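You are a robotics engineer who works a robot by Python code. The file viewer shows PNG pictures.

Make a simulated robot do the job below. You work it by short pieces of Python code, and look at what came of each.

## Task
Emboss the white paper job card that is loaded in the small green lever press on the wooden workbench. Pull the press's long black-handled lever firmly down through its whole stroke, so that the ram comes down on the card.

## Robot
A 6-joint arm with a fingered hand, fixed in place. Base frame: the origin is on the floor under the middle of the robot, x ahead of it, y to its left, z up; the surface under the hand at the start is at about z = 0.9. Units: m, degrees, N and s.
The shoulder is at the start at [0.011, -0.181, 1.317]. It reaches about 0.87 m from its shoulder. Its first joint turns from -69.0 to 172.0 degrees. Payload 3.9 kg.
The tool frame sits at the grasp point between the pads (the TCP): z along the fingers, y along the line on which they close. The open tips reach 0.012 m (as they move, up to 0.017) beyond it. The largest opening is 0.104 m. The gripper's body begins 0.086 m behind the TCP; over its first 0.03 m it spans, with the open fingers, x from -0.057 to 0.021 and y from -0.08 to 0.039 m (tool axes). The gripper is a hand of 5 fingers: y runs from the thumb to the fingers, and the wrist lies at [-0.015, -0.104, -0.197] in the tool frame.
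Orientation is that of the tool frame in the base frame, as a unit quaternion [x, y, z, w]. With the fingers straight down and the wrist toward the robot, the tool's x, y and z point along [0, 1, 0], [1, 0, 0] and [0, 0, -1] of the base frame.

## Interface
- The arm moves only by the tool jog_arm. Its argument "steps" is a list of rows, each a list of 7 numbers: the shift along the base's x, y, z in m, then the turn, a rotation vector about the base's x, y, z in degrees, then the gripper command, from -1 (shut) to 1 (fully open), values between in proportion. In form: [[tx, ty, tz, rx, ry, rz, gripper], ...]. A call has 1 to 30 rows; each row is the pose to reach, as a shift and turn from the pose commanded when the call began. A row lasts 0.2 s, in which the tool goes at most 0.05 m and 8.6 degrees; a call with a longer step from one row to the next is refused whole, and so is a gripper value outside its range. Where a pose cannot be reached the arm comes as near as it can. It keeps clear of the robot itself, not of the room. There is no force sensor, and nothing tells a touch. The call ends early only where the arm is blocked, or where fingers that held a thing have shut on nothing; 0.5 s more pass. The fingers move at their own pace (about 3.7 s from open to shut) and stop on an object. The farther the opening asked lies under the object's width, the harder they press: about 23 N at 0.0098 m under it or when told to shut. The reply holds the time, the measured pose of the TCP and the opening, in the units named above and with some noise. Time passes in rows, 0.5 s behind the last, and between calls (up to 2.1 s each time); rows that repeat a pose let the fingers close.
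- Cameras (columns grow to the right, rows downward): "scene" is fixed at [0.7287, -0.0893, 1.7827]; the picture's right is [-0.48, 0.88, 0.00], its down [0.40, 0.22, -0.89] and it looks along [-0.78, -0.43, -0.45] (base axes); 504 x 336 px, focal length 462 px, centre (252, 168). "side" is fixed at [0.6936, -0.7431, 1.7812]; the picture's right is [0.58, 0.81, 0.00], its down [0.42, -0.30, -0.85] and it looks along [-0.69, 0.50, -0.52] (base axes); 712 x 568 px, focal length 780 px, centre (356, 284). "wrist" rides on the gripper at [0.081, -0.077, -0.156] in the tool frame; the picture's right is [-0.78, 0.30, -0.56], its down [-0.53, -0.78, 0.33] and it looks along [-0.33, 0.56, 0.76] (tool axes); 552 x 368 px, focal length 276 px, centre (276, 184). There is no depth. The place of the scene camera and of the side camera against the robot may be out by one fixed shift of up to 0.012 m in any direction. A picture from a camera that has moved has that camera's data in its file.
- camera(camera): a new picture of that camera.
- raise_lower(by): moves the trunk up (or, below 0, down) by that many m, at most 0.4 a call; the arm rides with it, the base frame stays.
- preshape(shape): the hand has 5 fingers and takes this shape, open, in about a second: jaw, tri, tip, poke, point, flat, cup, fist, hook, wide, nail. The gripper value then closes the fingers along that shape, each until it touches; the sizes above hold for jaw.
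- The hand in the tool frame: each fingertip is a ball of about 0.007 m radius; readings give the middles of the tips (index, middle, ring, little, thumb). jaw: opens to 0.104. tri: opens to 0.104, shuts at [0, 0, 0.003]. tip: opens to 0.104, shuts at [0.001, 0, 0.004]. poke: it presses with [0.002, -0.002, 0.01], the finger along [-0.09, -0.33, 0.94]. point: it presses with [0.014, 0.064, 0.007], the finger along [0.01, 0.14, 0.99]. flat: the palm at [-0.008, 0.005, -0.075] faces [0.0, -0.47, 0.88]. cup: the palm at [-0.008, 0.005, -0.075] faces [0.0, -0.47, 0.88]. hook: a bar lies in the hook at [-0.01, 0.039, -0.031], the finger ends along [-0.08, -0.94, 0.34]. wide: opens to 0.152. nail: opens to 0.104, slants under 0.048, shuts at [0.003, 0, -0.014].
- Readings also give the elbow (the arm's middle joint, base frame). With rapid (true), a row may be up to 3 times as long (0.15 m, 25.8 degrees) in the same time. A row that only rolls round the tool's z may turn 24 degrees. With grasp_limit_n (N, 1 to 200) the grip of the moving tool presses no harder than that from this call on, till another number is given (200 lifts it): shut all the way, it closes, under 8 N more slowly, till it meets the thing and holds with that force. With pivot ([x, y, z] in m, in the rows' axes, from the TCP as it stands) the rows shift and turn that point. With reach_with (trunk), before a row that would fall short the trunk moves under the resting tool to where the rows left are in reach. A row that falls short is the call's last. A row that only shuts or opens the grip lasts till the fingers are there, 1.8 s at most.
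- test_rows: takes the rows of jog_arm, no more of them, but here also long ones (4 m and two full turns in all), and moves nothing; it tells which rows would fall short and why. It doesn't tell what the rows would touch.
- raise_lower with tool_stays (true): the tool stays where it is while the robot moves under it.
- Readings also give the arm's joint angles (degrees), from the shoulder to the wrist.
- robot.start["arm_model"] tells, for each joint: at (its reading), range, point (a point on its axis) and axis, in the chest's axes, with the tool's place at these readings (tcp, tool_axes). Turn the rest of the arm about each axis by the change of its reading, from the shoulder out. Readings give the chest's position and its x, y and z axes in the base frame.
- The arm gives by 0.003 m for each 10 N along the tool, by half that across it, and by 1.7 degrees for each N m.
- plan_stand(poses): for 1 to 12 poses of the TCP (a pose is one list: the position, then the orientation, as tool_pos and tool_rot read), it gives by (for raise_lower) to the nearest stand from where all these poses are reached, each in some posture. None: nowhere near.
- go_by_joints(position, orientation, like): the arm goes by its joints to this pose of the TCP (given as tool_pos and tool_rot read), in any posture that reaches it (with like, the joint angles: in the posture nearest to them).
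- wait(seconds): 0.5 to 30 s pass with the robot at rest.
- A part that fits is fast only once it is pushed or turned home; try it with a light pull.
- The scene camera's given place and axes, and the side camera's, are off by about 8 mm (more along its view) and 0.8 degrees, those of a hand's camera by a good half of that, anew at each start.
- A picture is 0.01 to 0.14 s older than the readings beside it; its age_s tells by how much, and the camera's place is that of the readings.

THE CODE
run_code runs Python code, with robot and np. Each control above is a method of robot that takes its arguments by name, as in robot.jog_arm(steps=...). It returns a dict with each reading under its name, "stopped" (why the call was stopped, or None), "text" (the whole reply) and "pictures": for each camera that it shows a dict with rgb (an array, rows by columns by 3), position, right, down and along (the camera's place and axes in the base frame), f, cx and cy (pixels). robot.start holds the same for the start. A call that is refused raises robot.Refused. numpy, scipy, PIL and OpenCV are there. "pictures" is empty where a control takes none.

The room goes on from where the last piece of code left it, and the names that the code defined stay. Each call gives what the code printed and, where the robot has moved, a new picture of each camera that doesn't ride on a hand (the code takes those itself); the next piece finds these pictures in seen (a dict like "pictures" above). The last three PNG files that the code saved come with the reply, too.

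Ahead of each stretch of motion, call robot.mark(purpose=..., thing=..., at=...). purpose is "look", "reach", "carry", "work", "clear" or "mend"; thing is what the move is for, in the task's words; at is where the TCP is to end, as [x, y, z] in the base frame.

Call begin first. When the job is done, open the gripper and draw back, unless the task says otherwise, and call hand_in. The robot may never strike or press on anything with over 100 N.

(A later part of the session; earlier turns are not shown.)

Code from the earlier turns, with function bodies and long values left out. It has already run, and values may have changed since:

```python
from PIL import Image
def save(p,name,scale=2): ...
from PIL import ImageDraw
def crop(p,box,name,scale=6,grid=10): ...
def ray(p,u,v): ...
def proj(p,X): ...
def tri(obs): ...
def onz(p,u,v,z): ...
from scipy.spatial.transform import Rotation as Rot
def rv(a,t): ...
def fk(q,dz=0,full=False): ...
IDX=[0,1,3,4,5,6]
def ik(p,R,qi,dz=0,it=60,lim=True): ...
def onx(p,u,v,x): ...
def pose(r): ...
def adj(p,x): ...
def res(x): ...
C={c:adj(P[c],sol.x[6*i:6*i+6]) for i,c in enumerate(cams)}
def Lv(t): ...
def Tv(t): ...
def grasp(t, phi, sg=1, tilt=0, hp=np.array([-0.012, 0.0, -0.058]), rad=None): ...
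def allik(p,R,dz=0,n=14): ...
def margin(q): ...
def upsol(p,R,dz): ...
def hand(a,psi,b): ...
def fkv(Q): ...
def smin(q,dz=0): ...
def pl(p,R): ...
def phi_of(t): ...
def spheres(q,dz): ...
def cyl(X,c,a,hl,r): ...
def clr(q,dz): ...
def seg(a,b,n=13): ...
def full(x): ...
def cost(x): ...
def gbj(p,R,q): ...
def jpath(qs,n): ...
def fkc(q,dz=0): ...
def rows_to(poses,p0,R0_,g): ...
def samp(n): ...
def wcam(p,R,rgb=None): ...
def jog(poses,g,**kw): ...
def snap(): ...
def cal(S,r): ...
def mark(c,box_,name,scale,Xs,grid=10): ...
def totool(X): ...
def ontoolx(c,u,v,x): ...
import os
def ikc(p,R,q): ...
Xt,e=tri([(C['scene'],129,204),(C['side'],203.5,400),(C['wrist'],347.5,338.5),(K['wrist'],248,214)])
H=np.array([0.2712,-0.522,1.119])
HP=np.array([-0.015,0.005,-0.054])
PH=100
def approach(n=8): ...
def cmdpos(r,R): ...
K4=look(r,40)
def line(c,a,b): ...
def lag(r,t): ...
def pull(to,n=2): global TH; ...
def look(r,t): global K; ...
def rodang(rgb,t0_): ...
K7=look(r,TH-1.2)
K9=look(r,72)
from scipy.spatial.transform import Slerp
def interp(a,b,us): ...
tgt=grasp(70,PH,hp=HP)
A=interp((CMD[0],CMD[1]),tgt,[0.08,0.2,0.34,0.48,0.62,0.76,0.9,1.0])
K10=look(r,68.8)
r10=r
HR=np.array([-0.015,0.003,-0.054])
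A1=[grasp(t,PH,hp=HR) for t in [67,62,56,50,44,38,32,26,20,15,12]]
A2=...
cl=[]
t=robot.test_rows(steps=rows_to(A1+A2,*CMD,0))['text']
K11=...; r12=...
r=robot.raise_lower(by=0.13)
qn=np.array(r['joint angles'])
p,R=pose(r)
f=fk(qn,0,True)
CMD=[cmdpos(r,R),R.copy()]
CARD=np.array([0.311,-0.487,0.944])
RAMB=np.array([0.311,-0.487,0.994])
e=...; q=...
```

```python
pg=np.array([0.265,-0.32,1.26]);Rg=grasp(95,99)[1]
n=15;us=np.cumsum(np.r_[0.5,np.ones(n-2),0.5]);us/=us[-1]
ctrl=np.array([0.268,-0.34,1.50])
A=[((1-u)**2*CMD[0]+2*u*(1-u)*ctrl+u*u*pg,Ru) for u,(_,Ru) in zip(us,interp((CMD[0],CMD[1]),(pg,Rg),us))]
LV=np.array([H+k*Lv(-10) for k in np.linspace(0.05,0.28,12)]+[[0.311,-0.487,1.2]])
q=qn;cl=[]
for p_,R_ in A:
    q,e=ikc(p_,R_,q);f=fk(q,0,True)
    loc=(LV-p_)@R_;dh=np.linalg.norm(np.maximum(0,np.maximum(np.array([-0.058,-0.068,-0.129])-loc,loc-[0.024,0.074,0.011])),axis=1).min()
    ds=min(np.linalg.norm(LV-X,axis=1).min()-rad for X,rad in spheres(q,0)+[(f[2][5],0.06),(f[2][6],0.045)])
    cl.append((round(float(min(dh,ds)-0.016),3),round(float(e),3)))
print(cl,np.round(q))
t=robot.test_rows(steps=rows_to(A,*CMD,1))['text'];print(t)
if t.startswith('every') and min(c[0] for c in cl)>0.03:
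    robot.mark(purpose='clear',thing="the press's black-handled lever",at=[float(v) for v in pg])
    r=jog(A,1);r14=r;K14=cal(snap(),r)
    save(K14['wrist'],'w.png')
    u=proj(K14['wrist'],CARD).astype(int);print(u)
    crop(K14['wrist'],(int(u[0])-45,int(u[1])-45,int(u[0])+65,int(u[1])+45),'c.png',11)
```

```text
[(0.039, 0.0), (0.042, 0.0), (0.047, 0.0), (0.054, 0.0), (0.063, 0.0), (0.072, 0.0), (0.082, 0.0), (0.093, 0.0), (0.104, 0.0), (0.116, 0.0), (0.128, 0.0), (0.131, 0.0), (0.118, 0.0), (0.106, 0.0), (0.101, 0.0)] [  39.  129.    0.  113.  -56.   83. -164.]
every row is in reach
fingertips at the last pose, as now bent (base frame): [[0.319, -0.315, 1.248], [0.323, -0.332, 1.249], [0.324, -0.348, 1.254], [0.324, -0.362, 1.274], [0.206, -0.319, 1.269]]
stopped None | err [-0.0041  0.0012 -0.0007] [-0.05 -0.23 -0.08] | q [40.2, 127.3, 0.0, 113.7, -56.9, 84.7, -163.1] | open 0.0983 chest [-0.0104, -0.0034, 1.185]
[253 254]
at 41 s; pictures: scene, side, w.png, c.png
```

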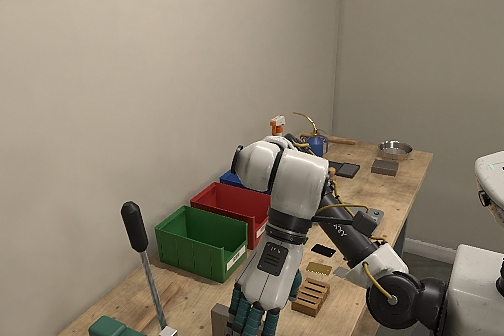

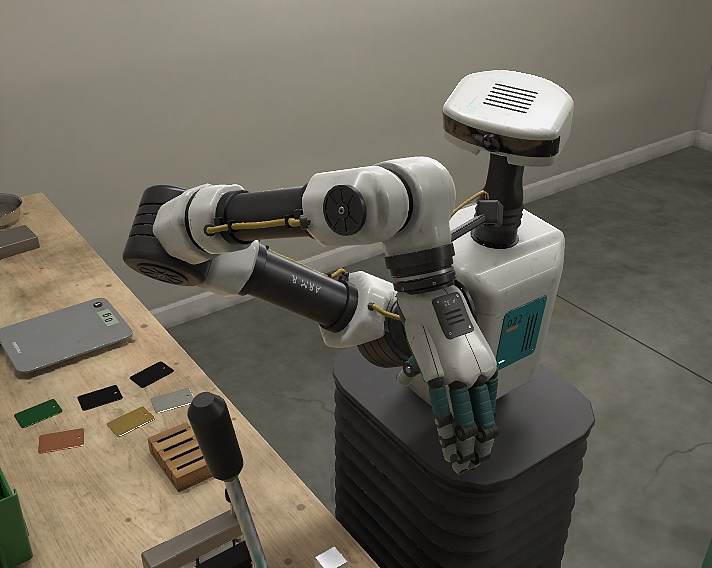

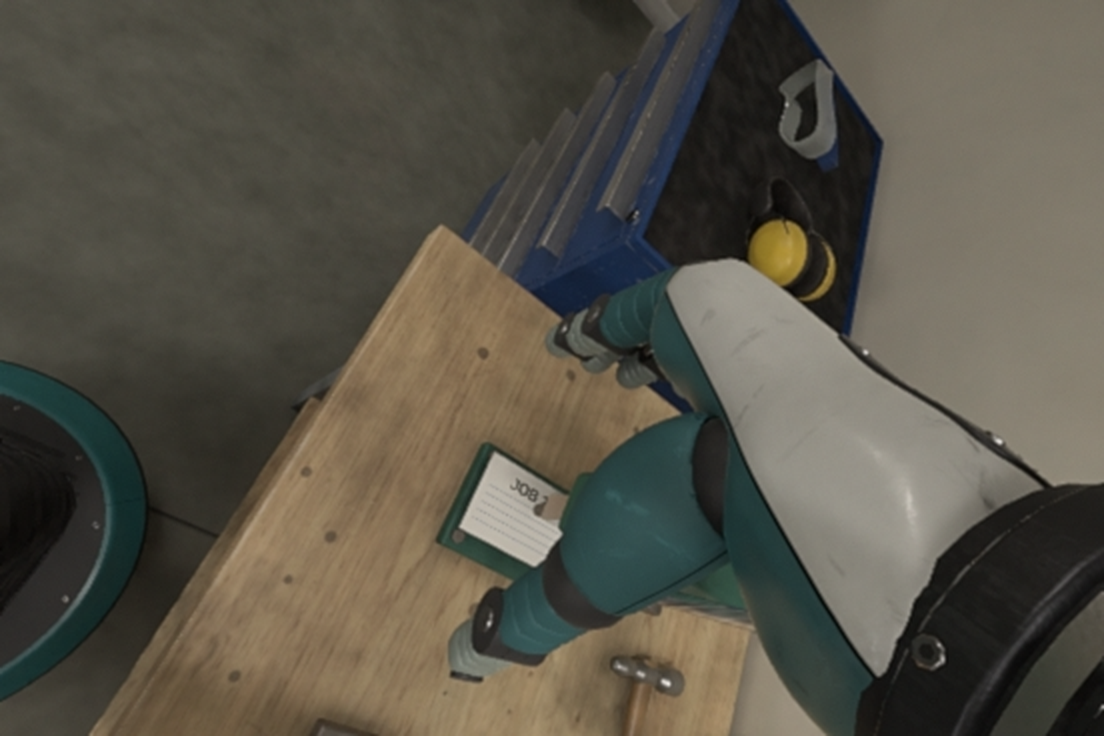

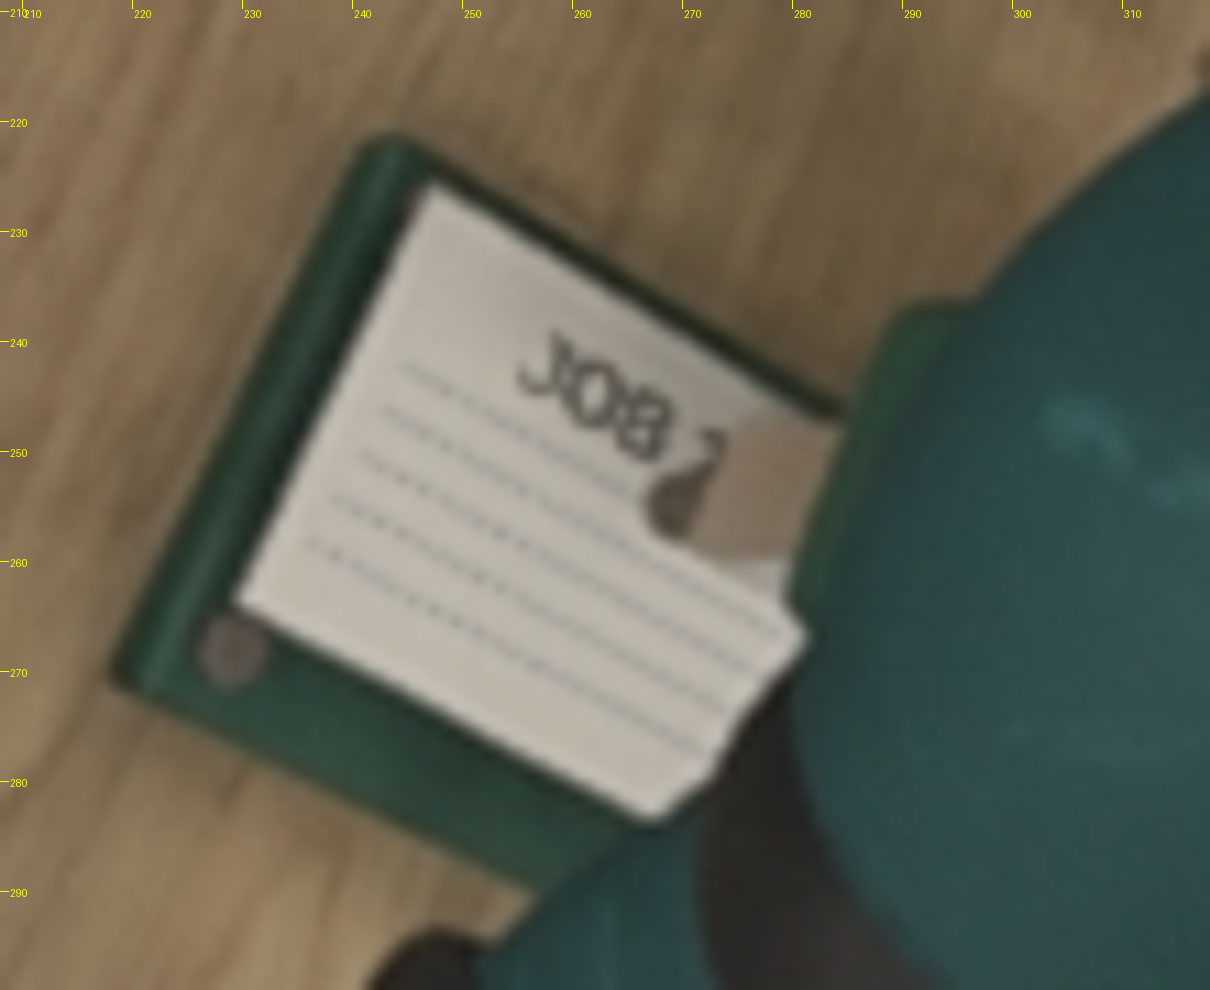

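```python
Wn=K14['wrist']
for nm,o in dict(k1=[(C['wrist'],146.5,297.7),(K7['wrist'],350,310),(Wn,229,263.7)],k2=[(C['wrist'],165.3,263.5),(Wn,247,225.3)],bolt=[(C['wrist'],150,302.7),(K7['wrist'],348,315.5),(Wn,229.2,268.2)]).items(): print(nm,tri(o))
for z in [0.944,0.98,0.99,1.0,1.01,1.02,1.03,1.04]:
    print(z,proj(Wn,[0.3107,-0.4868,z]),proj(Wn,[0.3002,-0.4763,z]),proj(Wn,[0.3212,-0.4763,z]))
Ws=K11['side']
l3=line(Ws,(284.3,566),(296,471));print('lever at check',np.degrees(np.arctan2(l3[1][1],l3[1][2])),[np.degrees(np.arctan2(*(onx(Ws,u,v,0.2712)-[0.2712,-0.5209,1.1169])[1:])) for u,v in [(284.3,566),(296,471),(261.5,566),(230,474)]])
ims=[crop(k['side'],(305,535,355,568),'t.png',10) for k in (C,K11,K4)];os.remove('t.png')
im=Image.new('RGB',(1500,330));[im.paste(a,(500*i,0)) for i,a in enumerate(ims)];im.save('a.png')
```

```text
k1 (array([ 0.2744, -0.4479,  0.944 ]), [array([ 0.1, -0.2]), array([-0.2,  0.5]), array([ 0.2, -0. ])])
k2 (array([ 0.353 , -0.4484,  0.9423]), [array([ 0.1, -0.1]), array([-0. ,  0.2])])
bolt (array([ 0.2708, -0.4648,  0.9154]), [array([ 0.2, -0.4]), array([0.1, 0.8]), array([-0.2, -0.1])])
0.944 [253.6862 254.453 ] [247.2117 257.1685] [251.7392 247.0022]
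0.98 [263.6127 255.2903] [256.9356 258.1796] [261.5493 247.4111]
0.99 [266.5759 255.5403] [259.8419 258.4817] [264.4776 247.5332]
1.0 [269.6368 255.7985] [262.8458 258.7941] [267.5025 247.6592]
1.01 [272.8004 256.0653] [265.9523 259.1171] [270.6288 247.7896]
1.02 [276.0719 256.3413] [269.1669 259.4514] [273.8617 247.9243]
1.03 [279.457  256.6269] [272.4952 259.7974] [277.2068 248.0637]
1.04 [282.9616 256.9225] [275.9433 260.1559] [280.6699 248.2081]
lever at check 8.301678882304616 [np.float64(7.831210909498101), np.float64(8.12860280781164), np.float64(-9.90838164333433), np.float64(-9.781756388699225)]
at 41 s; pictures: a.png
```

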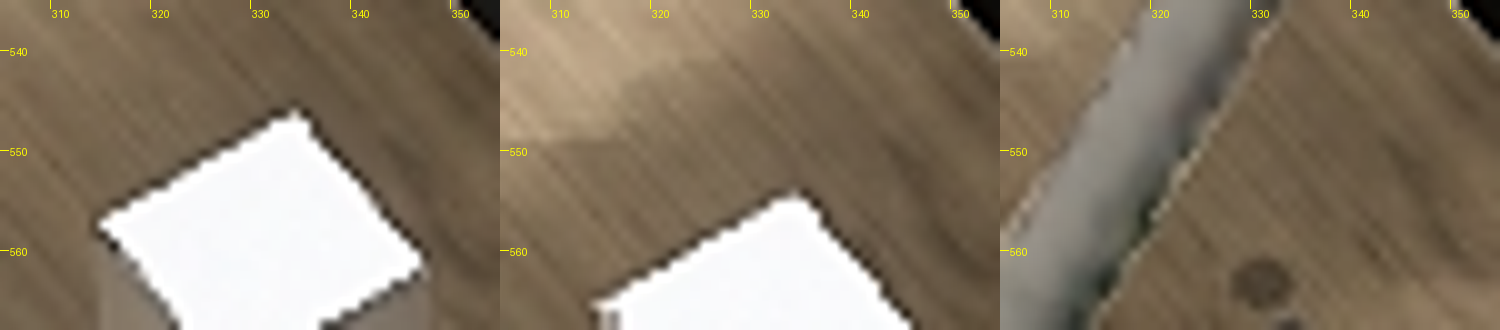

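```python
import cv2
Fw=np.mean([np.asarray(robot.camera(camera='wrist')['pictures']['wrist']['rgb']).astype(float) for i in range(12)],0)
Fs=np.mean([np.asarray(robot.camera(camera='side')['pictures']['side']['rgb']).astype(float) for i in range(3)],0)
def edge(rgb,us):
    g=np.asarray(rgb).astype(float)[:,:,2];o=[]
    for u in us:
        col=g[540:568,u];i=np.argmax(col>170);o.append(540+i-1+(170-col[i-1])/(col[i]-col[i-1]))
    return np.array(o)
us=list(range(319,332))+list(range(337,344))
dv=edge(K11['side']['rgb'],us)-edge(C['side']['rgb'],us);print('shift px',dv.mean(),dv.std(),'now vs start',(edge(Fs,us)-edge(C['side']['rgb'],us)).mean())
k=(proj(C['side'],[0.302,-0.482,1.2013])-proj(C['side'],[0.302,-0.482,1.2123]))[1]/0.011;print('m',dv.mean()/k,'per rad',dv.mean()/k/np.radians(17.95))
print(np.asarray(K4['side']['rgb'])[565:568,331:339,2])
c=dict(Wn,rgb=np.clip((Fw-60)*1.8,0,255))
im=crop(c,(240,236,292,272),'a.png',26,4);d=ImageDraw.Draw(im)
for z in [0.943,0.99,1.0,1.01,1.02]:
    u=(proj(Wn,[0.312,-0.4868,z])-[240,236])*26;d.ellipse([u[0]-3,u[1]-3,u[0]+3,u[1]+3],fill='red');d.text((u[0],u[1]+5),str(z),fill='red')
im.save('a.png')
crop(K9['side'],(320,455,460,568),'b.png',8)
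```

```text
shift px 7.996288459793936 0.16617268837106297 now vs start 0.5166317361802897
m 0.01060824380587789 per rad 0.0338611475277215
[[52 60 65 89 75 78 81 79]
 [72 87 96 81 89 74 83 82]
 [80 74 55 51 77 84 78 85]]
at 41 s; pictures: a.png, b.png
```

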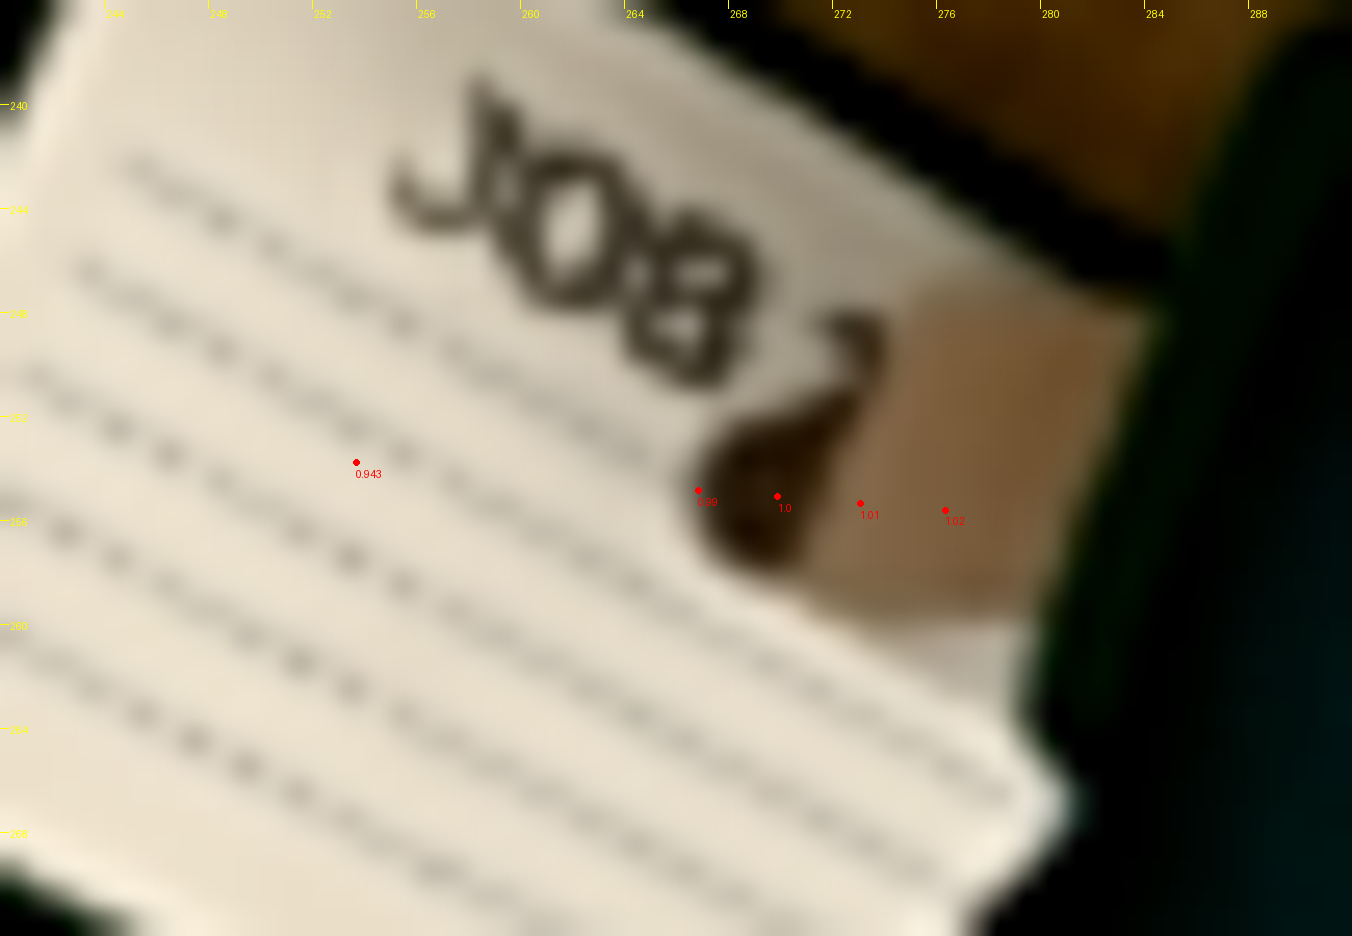

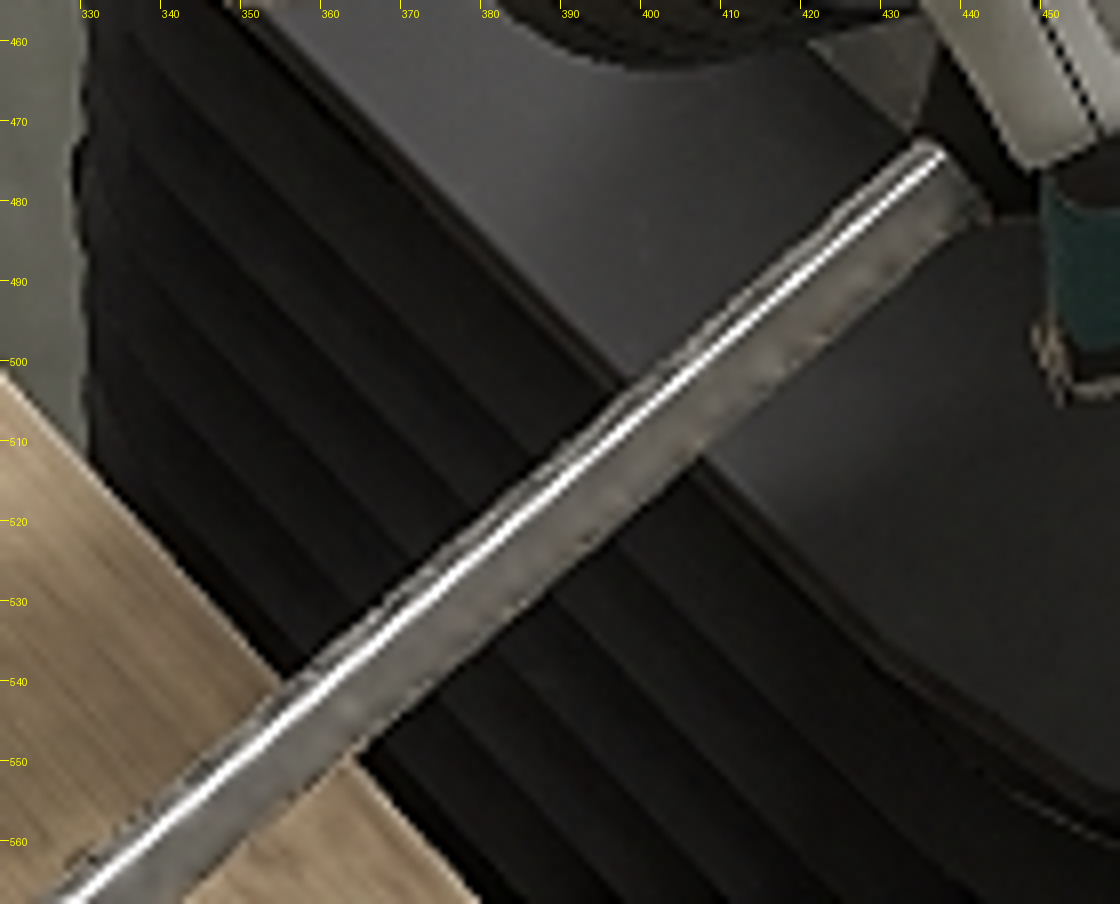

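```python
for z in [0.9,0.91,0.915]:
    print(z,'left',onz(Wn,219,271.5,z),onz(Wn,255,289.7,z),'right',onz(Wn,250,224.3,z),onz(Wn,282,244.3,z))
print('card edges',onz(Wn,265,283.3,.943),onz(Wn,275,243.3,.943))
crop(Wn,(90,150,300,368),'a.png',5,10)
crop(K14['side'],(130,440,400,568),'b.png',6,10)
crop(C['wrist'],(30,160,260,368),'c.png',5,10)
for u,v in [(300.5,507),(288,561.5),(331,563.3)]:
    X=onz(C['side'],u,v,.9);print(X,proj(Wn,X),proj(C['wrist'],X),proj(K7['wrist'],X),proj(C['scene'],X))
```

```text
0.9 left [ 0.2586 -0.4558  0.9   ] [ 0.2588 -0.5469  0.9   ] right [ 0.3714 -0.4733  0.9   ] [ 0.3716 -0.5676  0.9   ]
0.91 left [ 0.2577 -0.4514  0.91  ] [ 0.2578 -0.5408  0.91  ] right [ 0.3682 -0.4686  0.91  ] [ 0.3685 -0.5611  0.91  ]
0.915 left [ 0.2572 -0.4492  0.915 ] [ 0.2574 -0.5377  0.915 ] right [ 0.3667 -0.4662  0.915 ] [ 0.3669 -0.5578  0.915 ]
card edges [ 0.2735 -0.5361  0.943 ] [ 0.3521 -0.5226  0.943 ]
[-0.0041 -0.3306  0.9   ] [ 52.4074 420.5878] [-26.7619 447.4123] [169.3374 531.2981] [321.3237 364.2263]
[ 0.0684 -0.3959  0.9   ] [130.8818 373.0958] [ 51.2964 402.1872] [251.703 464.623] [281.8359 376.6552]
[ 0.1043 -0.3496  0.9   ] [116.3292 339.0612] [ 39.1339 371.306 ] [230.4879 415.7034] [294.3296 398.0217]
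at 41 s; pictures: a.png, b.png, c.png
```

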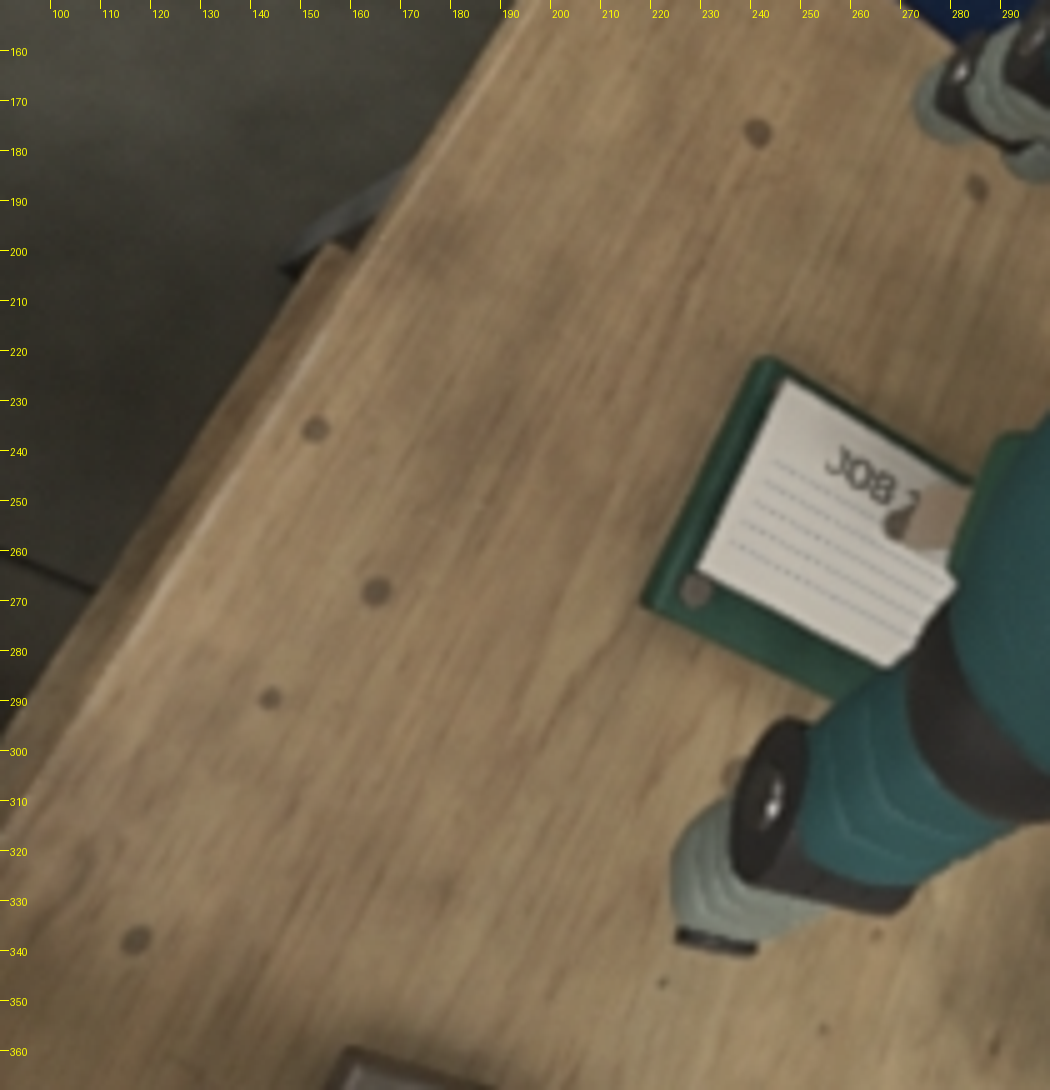

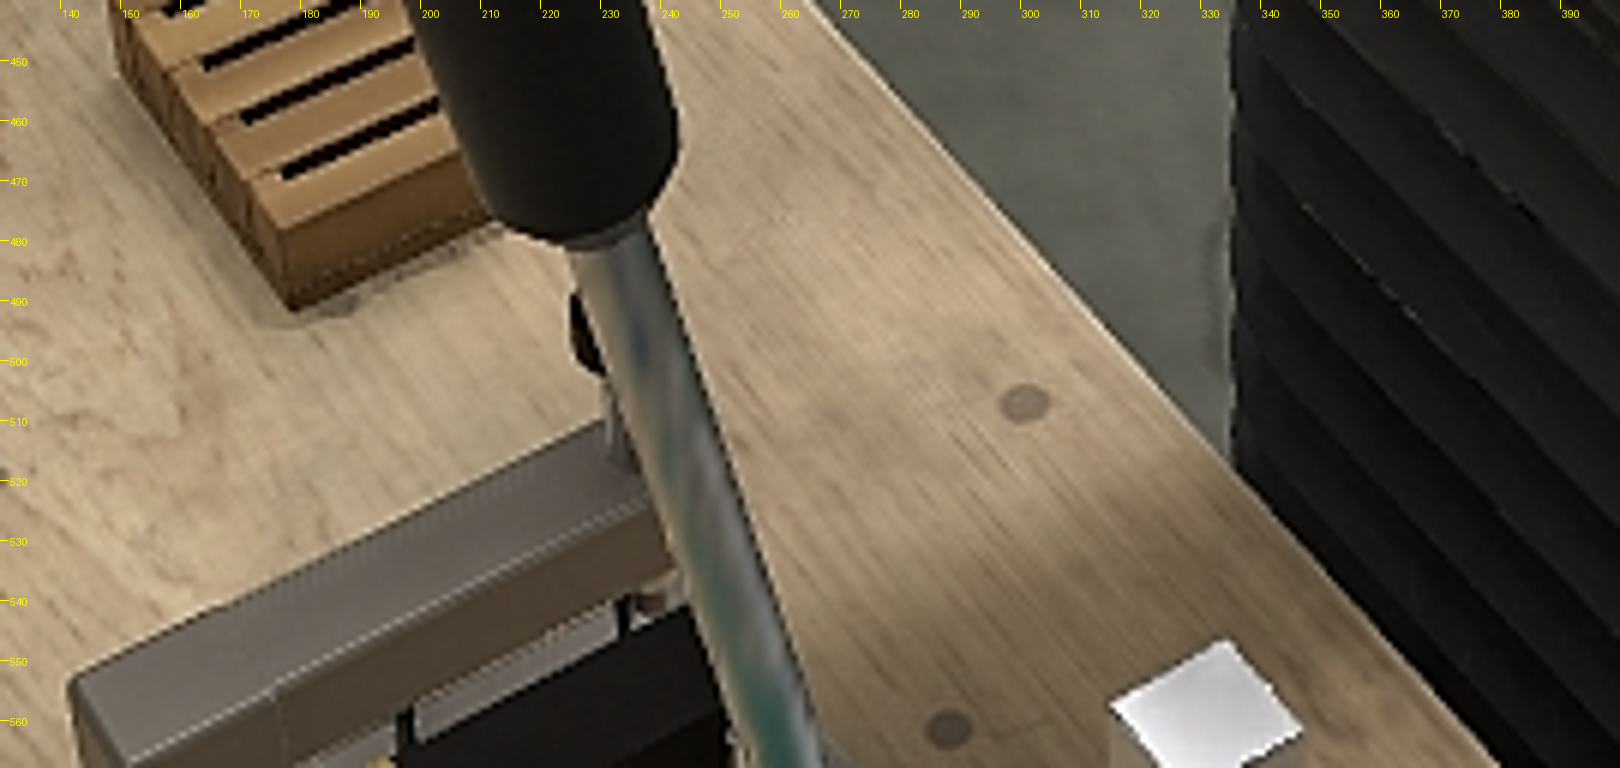

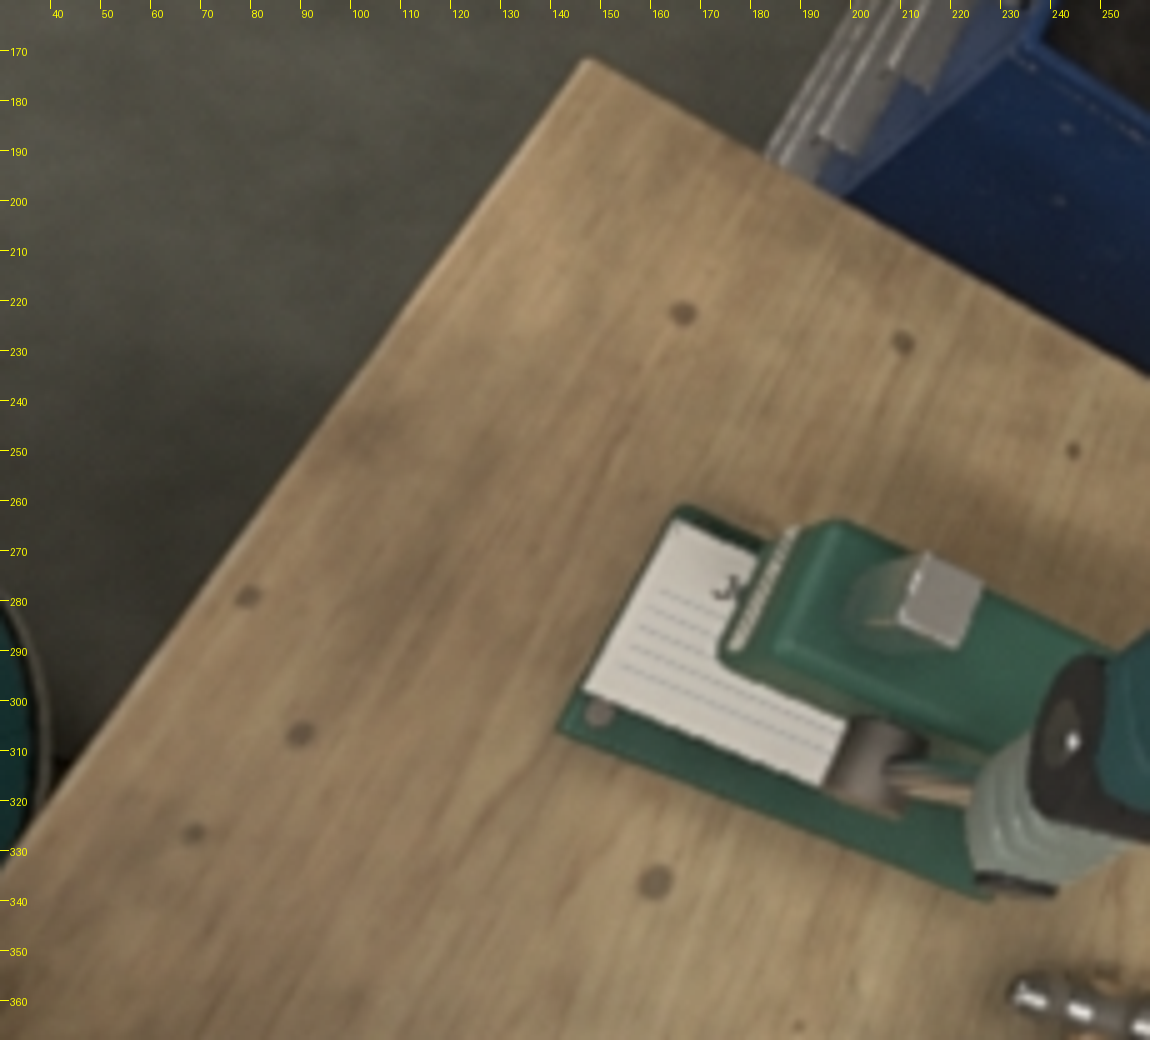

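Request:
hand_in()

```text
Handed in.
```

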